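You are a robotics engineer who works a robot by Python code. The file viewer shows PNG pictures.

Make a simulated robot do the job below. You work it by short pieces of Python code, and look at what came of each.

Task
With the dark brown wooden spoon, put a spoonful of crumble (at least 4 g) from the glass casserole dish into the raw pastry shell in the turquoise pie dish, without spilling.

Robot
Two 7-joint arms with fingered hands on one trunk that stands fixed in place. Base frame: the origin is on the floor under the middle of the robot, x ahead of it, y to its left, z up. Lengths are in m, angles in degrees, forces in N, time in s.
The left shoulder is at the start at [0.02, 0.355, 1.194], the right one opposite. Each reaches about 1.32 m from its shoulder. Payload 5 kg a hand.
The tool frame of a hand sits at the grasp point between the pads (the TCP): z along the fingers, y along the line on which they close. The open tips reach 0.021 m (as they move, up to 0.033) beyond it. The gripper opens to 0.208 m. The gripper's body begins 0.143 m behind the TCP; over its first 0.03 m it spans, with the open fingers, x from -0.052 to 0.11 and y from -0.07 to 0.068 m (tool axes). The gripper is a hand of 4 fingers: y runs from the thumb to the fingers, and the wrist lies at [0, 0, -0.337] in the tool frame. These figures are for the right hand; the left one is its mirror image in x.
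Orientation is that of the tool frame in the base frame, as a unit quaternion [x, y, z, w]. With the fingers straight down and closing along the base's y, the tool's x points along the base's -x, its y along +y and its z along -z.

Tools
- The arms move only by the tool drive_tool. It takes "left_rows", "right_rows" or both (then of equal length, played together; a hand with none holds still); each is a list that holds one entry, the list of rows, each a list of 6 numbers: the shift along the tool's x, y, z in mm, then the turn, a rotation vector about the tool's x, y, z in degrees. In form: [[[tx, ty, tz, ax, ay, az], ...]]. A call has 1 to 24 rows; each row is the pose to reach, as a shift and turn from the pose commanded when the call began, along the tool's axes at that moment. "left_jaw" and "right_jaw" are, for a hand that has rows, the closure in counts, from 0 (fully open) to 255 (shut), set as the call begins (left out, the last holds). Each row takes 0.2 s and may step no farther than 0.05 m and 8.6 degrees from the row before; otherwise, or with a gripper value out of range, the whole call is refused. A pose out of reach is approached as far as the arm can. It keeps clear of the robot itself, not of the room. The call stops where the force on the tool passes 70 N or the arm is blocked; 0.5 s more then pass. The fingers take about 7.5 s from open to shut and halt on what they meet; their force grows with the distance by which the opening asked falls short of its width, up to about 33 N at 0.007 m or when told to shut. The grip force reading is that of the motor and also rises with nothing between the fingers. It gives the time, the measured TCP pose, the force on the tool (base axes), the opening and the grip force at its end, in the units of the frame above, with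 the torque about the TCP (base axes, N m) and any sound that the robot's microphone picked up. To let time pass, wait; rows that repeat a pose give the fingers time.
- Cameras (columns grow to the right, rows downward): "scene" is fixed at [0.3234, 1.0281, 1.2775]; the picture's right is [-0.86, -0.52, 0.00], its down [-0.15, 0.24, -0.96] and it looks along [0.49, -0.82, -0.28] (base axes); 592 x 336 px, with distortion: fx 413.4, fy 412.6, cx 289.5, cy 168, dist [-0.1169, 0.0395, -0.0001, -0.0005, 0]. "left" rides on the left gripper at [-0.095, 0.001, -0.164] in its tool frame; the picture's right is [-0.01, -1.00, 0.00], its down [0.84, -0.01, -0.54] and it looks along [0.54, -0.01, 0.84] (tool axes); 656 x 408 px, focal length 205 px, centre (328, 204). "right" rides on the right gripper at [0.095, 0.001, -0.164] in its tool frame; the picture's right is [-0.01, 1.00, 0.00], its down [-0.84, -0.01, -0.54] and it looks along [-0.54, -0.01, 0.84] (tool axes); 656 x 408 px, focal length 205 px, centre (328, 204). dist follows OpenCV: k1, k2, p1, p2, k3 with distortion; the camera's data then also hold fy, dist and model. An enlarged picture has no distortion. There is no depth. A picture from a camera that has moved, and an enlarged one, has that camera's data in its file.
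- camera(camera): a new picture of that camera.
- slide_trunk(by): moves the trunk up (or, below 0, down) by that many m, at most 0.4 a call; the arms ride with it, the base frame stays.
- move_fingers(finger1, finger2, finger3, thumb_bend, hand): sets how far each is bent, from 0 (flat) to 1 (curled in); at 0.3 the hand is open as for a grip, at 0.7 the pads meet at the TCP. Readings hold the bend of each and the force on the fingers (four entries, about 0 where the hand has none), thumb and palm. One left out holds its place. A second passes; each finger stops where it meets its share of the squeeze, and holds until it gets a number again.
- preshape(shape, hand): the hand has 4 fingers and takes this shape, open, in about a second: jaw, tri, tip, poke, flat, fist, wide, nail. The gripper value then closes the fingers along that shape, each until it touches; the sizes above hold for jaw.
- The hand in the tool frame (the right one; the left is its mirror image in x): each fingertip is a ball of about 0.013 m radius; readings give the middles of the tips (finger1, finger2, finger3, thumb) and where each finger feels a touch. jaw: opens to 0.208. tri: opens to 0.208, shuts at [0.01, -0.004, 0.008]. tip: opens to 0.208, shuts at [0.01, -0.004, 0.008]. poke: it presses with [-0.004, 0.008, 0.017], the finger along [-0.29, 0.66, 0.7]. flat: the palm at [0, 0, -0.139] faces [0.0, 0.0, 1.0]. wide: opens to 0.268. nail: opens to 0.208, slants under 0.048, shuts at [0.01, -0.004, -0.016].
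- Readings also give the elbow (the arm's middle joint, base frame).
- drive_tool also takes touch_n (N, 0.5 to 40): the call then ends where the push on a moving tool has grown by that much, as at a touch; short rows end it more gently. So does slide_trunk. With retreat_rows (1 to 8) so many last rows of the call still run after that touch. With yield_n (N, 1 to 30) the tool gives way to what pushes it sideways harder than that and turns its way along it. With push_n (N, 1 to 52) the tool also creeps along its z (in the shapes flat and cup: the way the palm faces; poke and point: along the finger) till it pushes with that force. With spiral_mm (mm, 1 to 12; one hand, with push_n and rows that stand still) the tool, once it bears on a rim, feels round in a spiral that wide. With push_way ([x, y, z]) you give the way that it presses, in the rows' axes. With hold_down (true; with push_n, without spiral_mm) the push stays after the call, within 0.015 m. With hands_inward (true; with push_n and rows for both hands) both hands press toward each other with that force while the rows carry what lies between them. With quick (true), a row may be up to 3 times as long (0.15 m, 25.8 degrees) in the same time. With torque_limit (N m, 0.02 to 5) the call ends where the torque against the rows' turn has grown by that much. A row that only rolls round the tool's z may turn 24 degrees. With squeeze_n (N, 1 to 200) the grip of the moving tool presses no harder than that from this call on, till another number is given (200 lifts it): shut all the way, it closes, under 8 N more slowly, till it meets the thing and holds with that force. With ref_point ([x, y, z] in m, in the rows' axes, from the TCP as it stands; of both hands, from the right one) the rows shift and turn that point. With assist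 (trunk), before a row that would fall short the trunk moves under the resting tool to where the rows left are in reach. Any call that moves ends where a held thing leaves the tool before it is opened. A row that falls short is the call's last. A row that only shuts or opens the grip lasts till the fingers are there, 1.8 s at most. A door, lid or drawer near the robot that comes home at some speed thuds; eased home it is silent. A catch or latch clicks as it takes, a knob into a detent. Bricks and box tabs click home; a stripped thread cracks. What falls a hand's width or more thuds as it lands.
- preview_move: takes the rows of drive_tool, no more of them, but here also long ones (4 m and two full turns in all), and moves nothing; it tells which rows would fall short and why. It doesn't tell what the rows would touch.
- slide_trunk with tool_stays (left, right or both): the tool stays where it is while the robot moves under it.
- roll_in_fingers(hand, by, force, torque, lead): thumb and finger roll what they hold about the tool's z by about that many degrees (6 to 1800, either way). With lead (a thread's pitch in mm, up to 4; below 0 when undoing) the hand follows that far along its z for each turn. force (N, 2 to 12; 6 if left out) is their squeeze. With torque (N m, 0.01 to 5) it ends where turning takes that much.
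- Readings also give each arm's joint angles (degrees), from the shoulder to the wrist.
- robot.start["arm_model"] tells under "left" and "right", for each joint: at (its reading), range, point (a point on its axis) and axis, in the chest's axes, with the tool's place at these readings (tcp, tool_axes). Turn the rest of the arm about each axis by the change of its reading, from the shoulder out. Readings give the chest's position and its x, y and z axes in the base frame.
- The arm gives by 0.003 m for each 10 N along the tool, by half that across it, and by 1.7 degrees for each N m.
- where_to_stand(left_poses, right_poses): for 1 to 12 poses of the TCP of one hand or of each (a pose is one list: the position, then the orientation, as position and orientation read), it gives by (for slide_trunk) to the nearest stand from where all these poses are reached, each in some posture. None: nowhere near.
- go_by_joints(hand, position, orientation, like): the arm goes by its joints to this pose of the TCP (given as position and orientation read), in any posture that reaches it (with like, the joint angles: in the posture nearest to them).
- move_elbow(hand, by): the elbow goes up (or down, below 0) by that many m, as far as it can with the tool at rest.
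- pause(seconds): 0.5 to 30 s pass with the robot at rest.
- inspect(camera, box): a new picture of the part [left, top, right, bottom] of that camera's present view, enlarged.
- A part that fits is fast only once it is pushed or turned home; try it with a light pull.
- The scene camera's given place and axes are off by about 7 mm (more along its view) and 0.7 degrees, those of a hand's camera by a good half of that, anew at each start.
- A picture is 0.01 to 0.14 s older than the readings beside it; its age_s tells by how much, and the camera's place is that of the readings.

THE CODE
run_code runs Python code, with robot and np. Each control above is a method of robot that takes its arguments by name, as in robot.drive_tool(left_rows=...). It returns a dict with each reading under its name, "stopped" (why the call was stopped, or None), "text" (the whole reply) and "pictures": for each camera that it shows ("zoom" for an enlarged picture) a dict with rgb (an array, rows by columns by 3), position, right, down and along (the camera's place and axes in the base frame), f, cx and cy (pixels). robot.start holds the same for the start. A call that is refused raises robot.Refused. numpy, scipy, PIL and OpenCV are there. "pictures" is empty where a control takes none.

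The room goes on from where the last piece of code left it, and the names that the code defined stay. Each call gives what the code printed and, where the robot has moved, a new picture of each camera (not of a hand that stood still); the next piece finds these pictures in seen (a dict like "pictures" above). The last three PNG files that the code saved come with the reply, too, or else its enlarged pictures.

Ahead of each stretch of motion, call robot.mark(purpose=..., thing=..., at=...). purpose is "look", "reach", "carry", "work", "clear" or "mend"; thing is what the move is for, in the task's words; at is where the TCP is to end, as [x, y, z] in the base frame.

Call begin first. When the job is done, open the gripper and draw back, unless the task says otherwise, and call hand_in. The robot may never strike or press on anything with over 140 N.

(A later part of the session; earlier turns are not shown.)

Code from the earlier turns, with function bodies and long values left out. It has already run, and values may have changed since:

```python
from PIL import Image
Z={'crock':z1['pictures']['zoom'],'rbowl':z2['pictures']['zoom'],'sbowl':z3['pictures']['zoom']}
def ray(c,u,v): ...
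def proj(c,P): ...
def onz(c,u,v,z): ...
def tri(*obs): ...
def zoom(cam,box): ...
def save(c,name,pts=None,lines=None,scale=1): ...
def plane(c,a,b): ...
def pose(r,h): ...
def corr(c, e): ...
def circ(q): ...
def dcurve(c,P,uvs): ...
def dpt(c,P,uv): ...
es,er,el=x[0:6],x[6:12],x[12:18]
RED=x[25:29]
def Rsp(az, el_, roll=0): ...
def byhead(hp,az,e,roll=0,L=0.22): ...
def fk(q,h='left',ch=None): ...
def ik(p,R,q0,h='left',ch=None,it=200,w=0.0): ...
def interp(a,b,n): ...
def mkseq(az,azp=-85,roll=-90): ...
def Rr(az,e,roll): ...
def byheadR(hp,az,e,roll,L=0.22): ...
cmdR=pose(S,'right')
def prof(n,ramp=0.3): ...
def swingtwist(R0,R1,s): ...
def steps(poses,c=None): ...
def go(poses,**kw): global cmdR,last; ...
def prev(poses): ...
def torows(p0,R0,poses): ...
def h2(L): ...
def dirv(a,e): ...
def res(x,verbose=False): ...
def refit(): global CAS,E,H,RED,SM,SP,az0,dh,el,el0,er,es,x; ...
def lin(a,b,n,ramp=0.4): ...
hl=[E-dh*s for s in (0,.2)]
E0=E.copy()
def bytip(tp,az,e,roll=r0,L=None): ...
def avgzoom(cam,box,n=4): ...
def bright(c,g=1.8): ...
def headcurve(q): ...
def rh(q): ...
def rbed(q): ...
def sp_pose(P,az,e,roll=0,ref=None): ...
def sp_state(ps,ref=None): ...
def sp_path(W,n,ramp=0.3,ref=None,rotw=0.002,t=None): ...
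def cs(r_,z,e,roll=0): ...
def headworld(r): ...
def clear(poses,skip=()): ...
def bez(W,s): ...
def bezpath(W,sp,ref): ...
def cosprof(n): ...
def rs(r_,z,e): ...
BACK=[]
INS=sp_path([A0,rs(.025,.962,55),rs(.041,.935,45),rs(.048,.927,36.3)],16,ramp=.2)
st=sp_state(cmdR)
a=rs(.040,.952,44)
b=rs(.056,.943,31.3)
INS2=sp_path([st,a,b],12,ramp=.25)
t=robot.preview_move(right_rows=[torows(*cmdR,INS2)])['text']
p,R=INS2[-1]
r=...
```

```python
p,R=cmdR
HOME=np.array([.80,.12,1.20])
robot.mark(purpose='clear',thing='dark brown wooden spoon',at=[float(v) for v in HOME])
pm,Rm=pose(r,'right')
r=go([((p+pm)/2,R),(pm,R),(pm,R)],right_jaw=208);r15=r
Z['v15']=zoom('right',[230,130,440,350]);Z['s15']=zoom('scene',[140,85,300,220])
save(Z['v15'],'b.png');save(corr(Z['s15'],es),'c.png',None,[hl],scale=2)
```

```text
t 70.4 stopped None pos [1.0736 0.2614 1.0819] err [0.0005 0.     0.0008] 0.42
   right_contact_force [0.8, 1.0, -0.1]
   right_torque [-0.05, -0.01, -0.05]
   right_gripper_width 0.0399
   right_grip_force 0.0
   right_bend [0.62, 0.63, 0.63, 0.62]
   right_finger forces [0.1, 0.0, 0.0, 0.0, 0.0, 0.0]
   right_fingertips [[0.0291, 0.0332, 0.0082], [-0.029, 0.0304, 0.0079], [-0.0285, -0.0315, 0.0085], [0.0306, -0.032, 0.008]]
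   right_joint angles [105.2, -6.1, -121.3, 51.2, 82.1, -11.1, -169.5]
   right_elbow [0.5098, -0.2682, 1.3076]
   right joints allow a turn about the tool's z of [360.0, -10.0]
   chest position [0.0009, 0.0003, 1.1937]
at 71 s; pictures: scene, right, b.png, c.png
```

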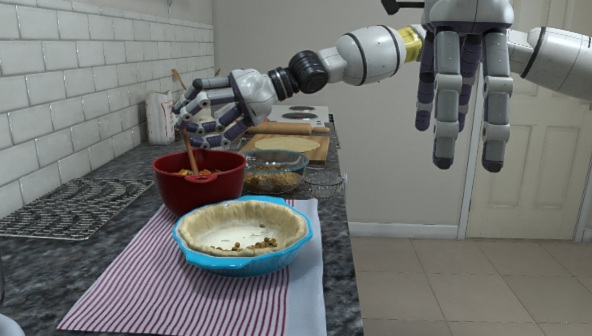

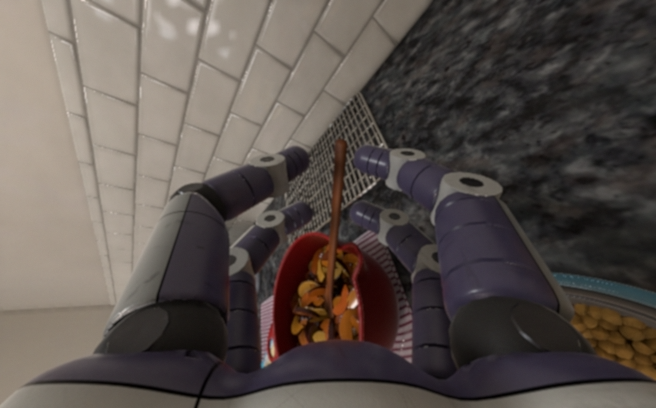

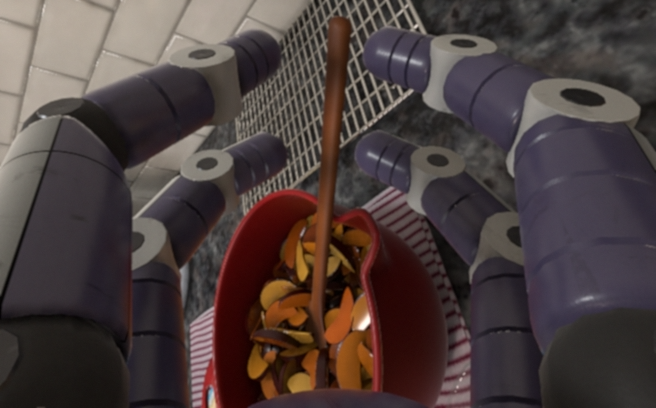

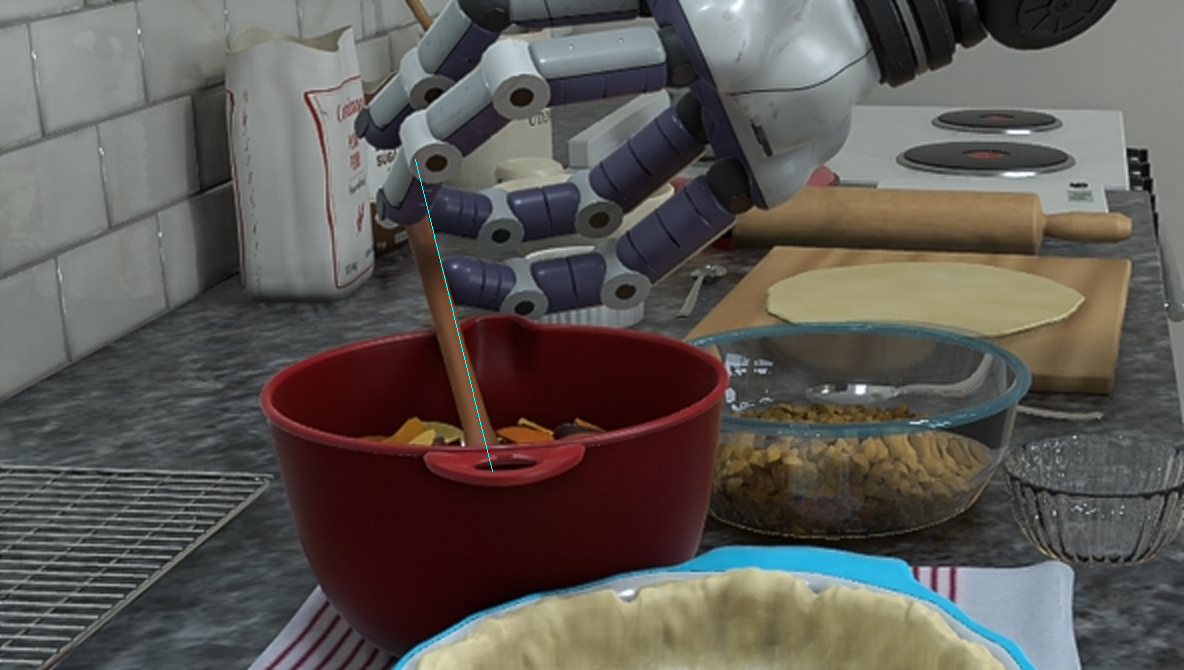

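```python
p,R=cmdR
HOME=np.array([.86,.14,1.21])
W=[p,p-0.09*R[:,2],p-0.16*R[:,2]+[0,0,.015],HOME]
RET=[(P,R) for P in bez(W,prof(12,.35))]
t=robot.preview_move(right_rows=[torows(*cmdR,RET)])['text'];print(t,steps(RET))
if 'every row' in t:
    robot.mark(purpose='clear',thing='dark brown wooden spoon',at=[float(v) for v in HOME])
    r=go(RET,right_jaw=0);r16=r
    Z['s16']=avgzoom('scene',[140,135,360,285],2);Z['v16']=zoom('right',[230,110,440,350]);Z['s16b']=zoom('scene',[130,80,370,216])
    save(Z['s16'],'a.png',scale=2);save(corr(Z['v16'],er),'b.png',None,[hl],scale=2)
    Image.fromarray(np.clip(np.abs(Z['s16']['rgb'].astype(int)-Z['ref']['rgb'])*4,0,255).astype(np.uint8)).resize((1184,670)).save('c.png')
```

```text
every row is in reach
right fingertips at the last pose, as now bent (base frame): [[0.891, 0.109, 1.197], [0.85, 0.138, 1.168], [0.843, 0.178, 1.217], [0.884, 0.148, 1.247]] (np.float64(0.036531086724764905), np.float64(0.0))
t 76.0 stopped None pos [0.8602 0.139  1.2106] err [ 0.0002 -0.001   0.0006] 0.66
   right_contact_force [0.2, -0.3, -0.7]
   right_torque [0.01, -0.02, -0.03]
   right_gripper_width 0.2072
   right_grip_force 0.0
   right_bend [0.3, 0.3, 0.3, 0.3]
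   right_finger forces [0.1, 0.1, 0.1, 0.1, 0.0, 0.1]
   right_fingertips [[0.029, 0.1166, 0.0087], [-0.0291, 0.1169, 0.0072], [-0.029, -0.1164, 0.0073], [0.03, -0.1157, 0.0092]]
   right_joint angles [118.6, 20.3, -108.5, 100.2, 49.1, -32.4, -137.3]
   right_elbow [0.4563, -0.5012, 1.4179]
   right joints allow a turn about the tool's z of [340.0, -130.0]
   chest position [0.0009, 0.0004, 1.1929]
at 76 s; pictures: scene, right, a.png, b.png, c.png
```

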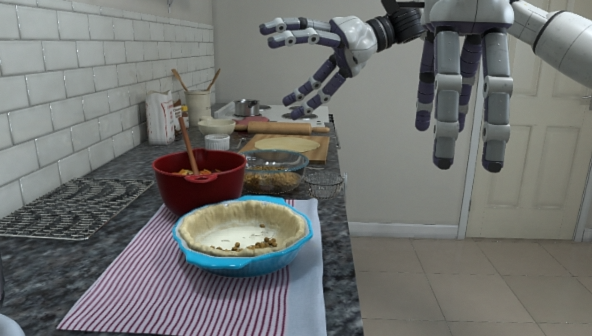

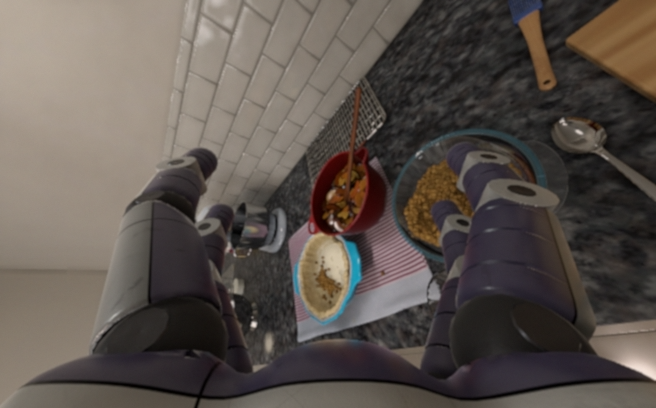

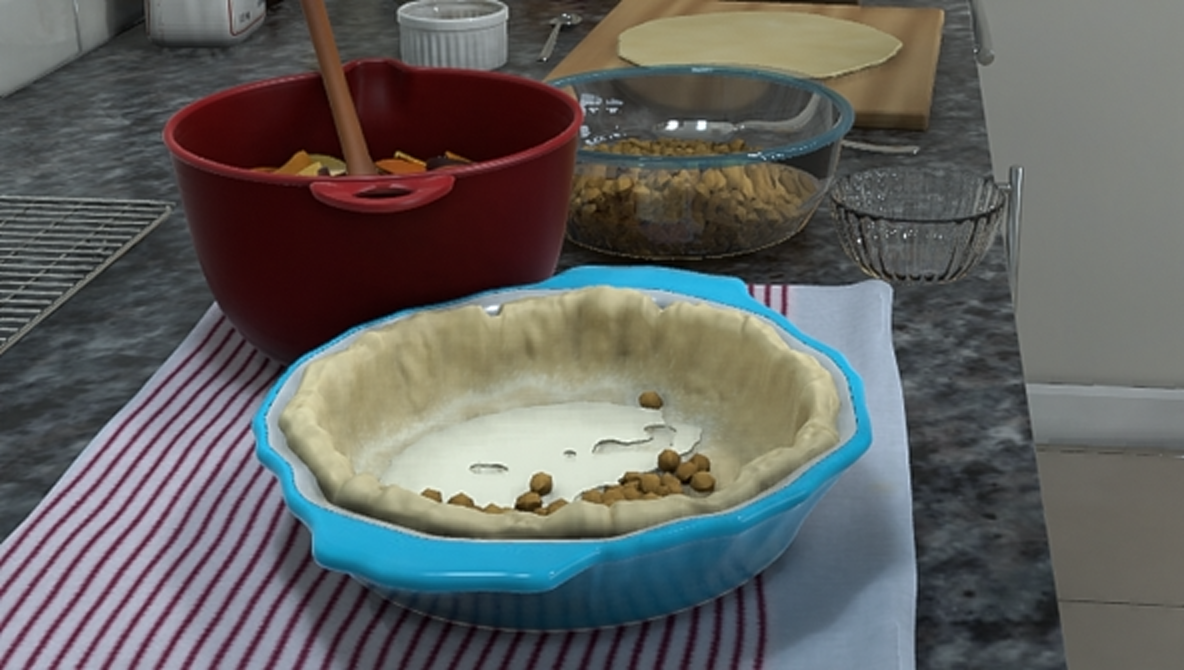

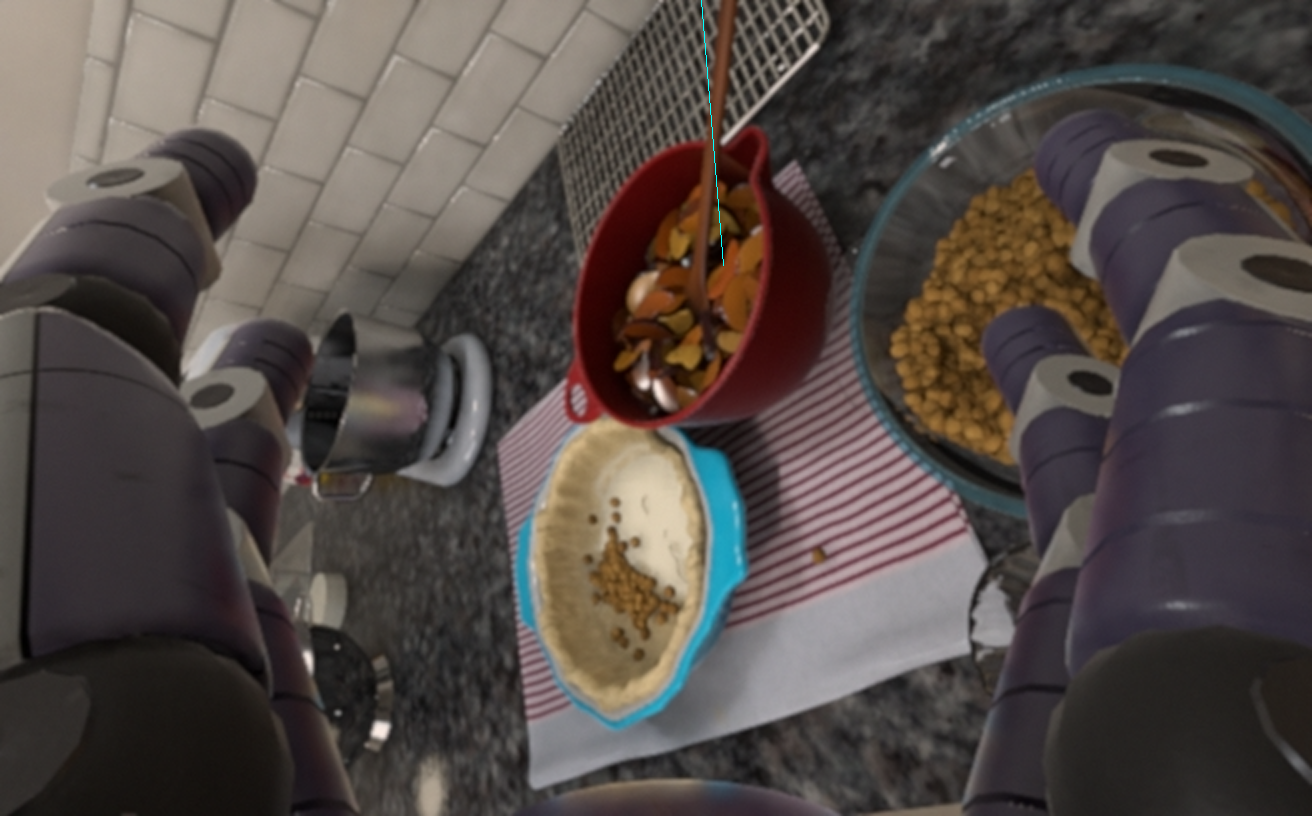

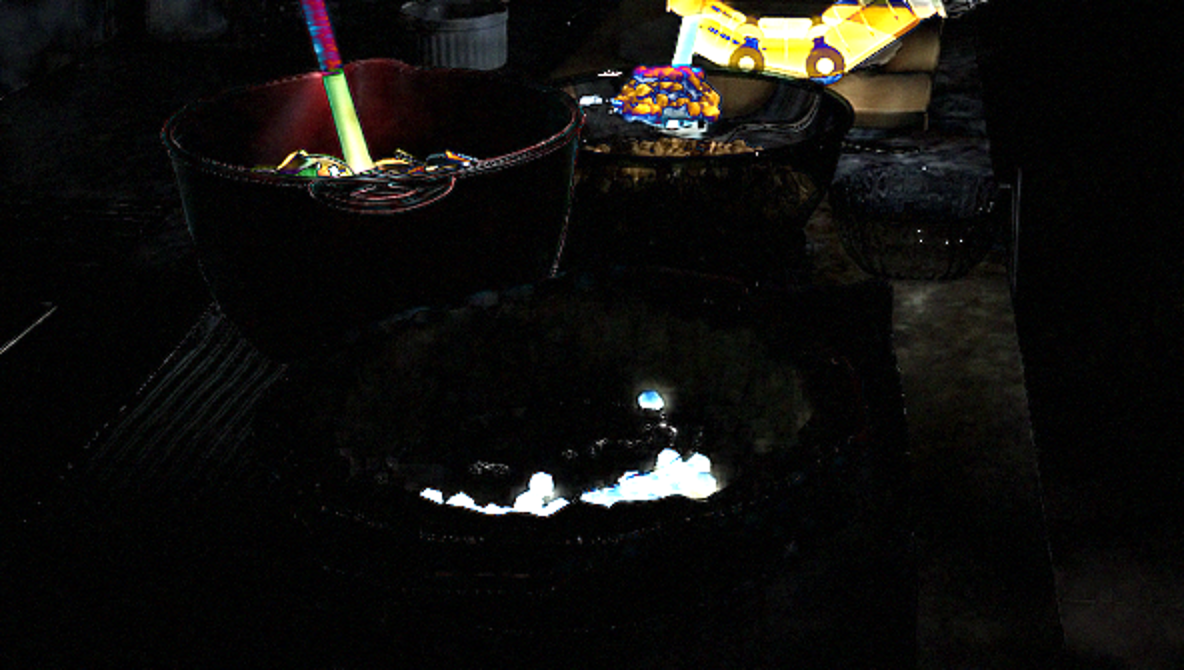

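```python
za=zoom('right',[335,195,455,315]);zb=zoom('right',[285,230,375,330]);
print(onz(corr(Z['v16'],er),*h2([(818,554)])[0],.913))
zc=zoom('right',[345,70,600,260])
save(za,'a.png',scale=2);save(zb,'b.png',scale=2);save(zc,'c.png',scale=2)
print('handle end now',tri((corr(seen['right'],er),359,87),(corr(seen['scene'],es),181,118)),E0)
```

```text
[0.7671 0.3018 0.913 ]
handle end now (array([1.1171, 0.2389, 1.0911]), [np.float64(0.0009172562873190976), np.float64(0.0009172562873190449)]) [1.0916 0.2567 1.1009]
at 77 s; pictures: a.png, b.png, c.png
```

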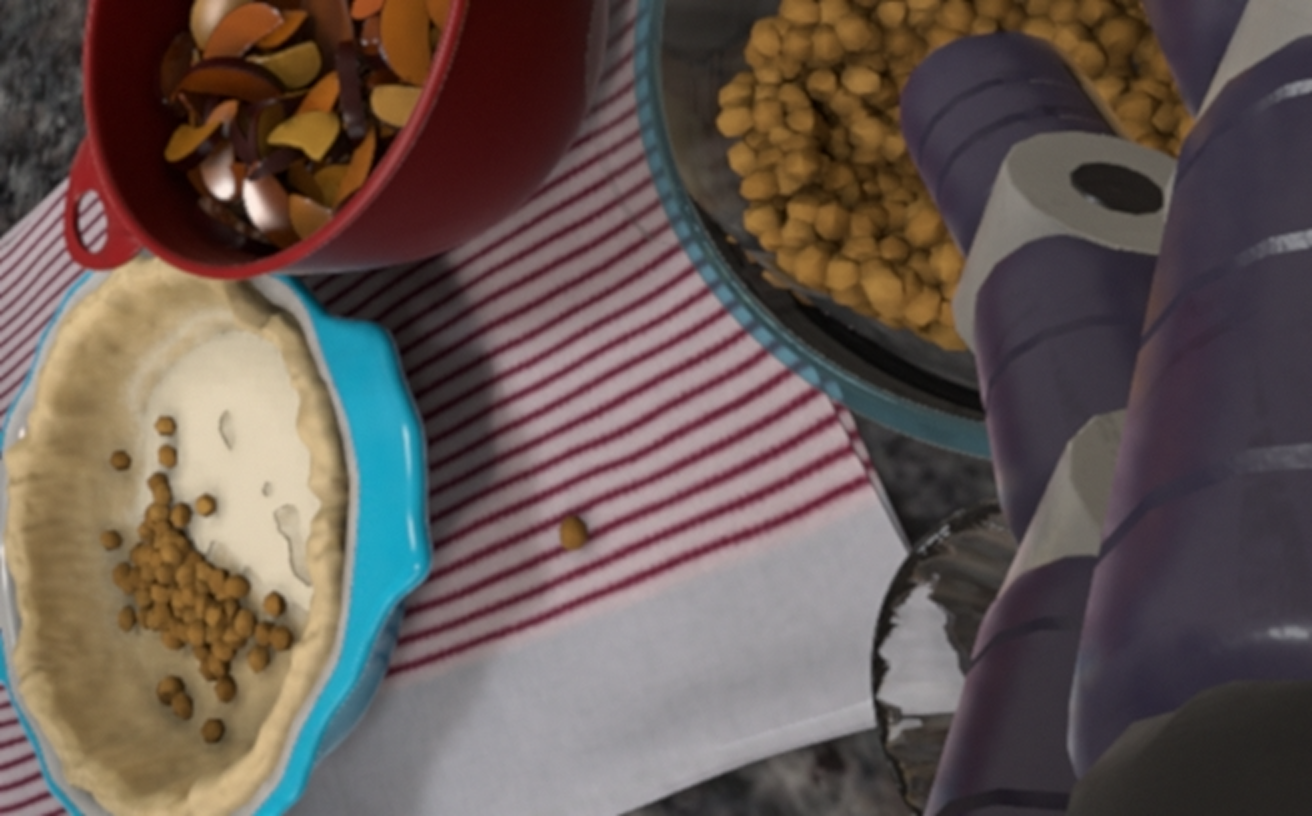

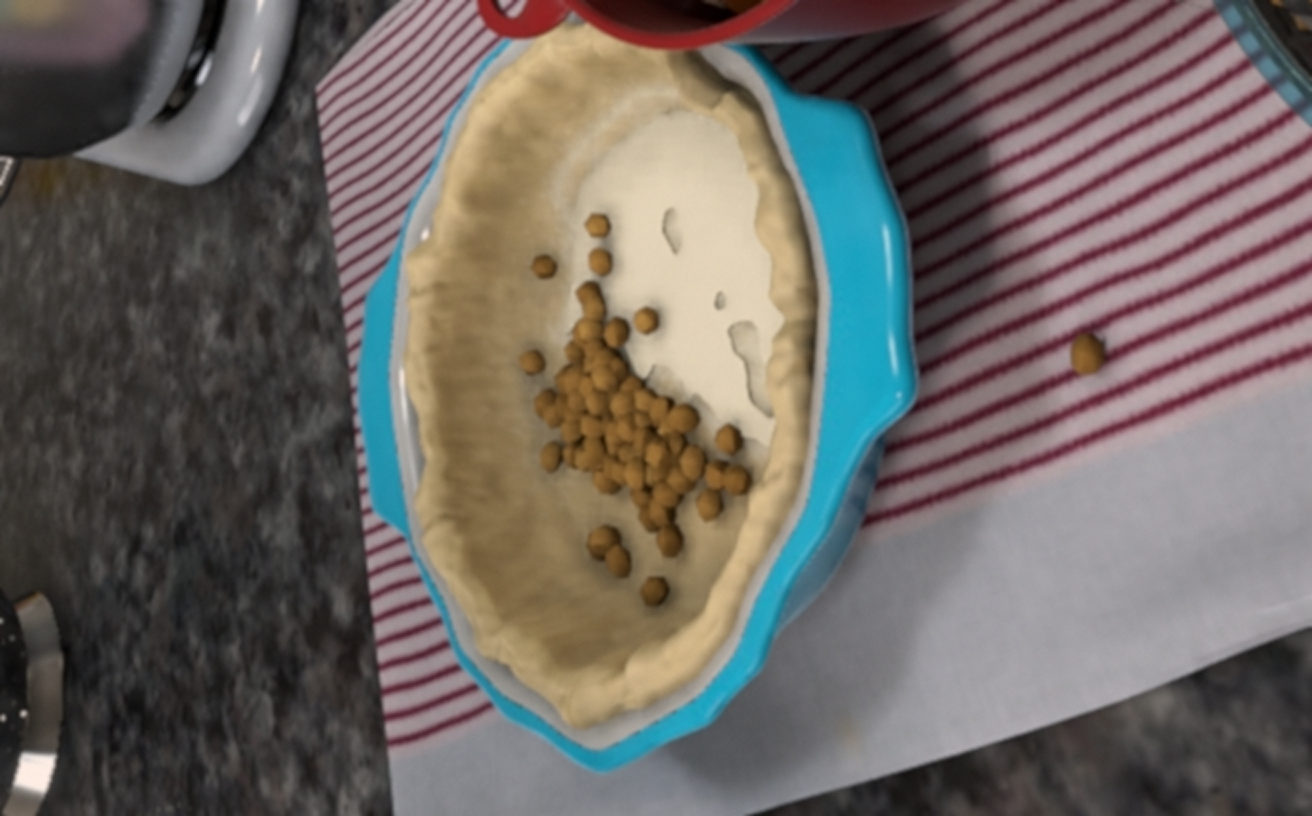

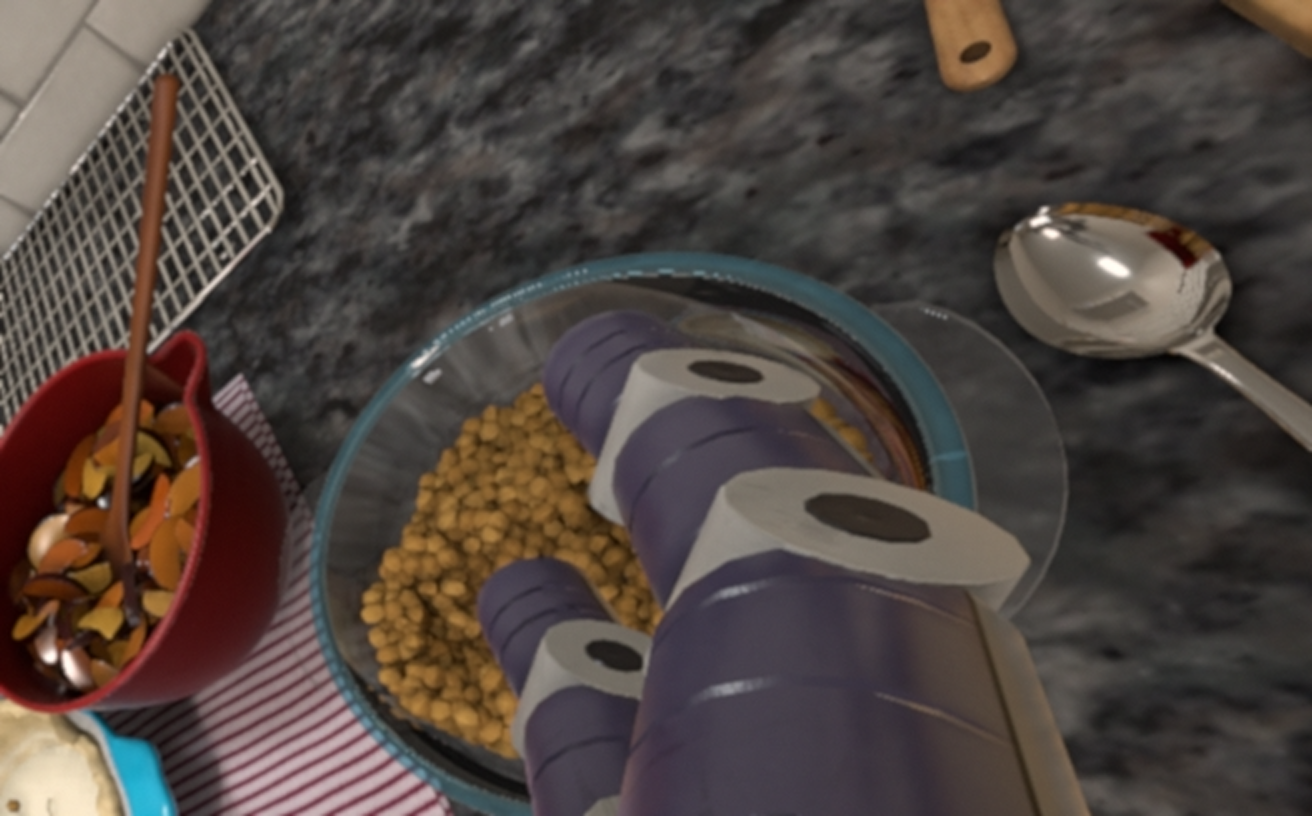

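Request:
hand_in()

```text
Handed in.
```

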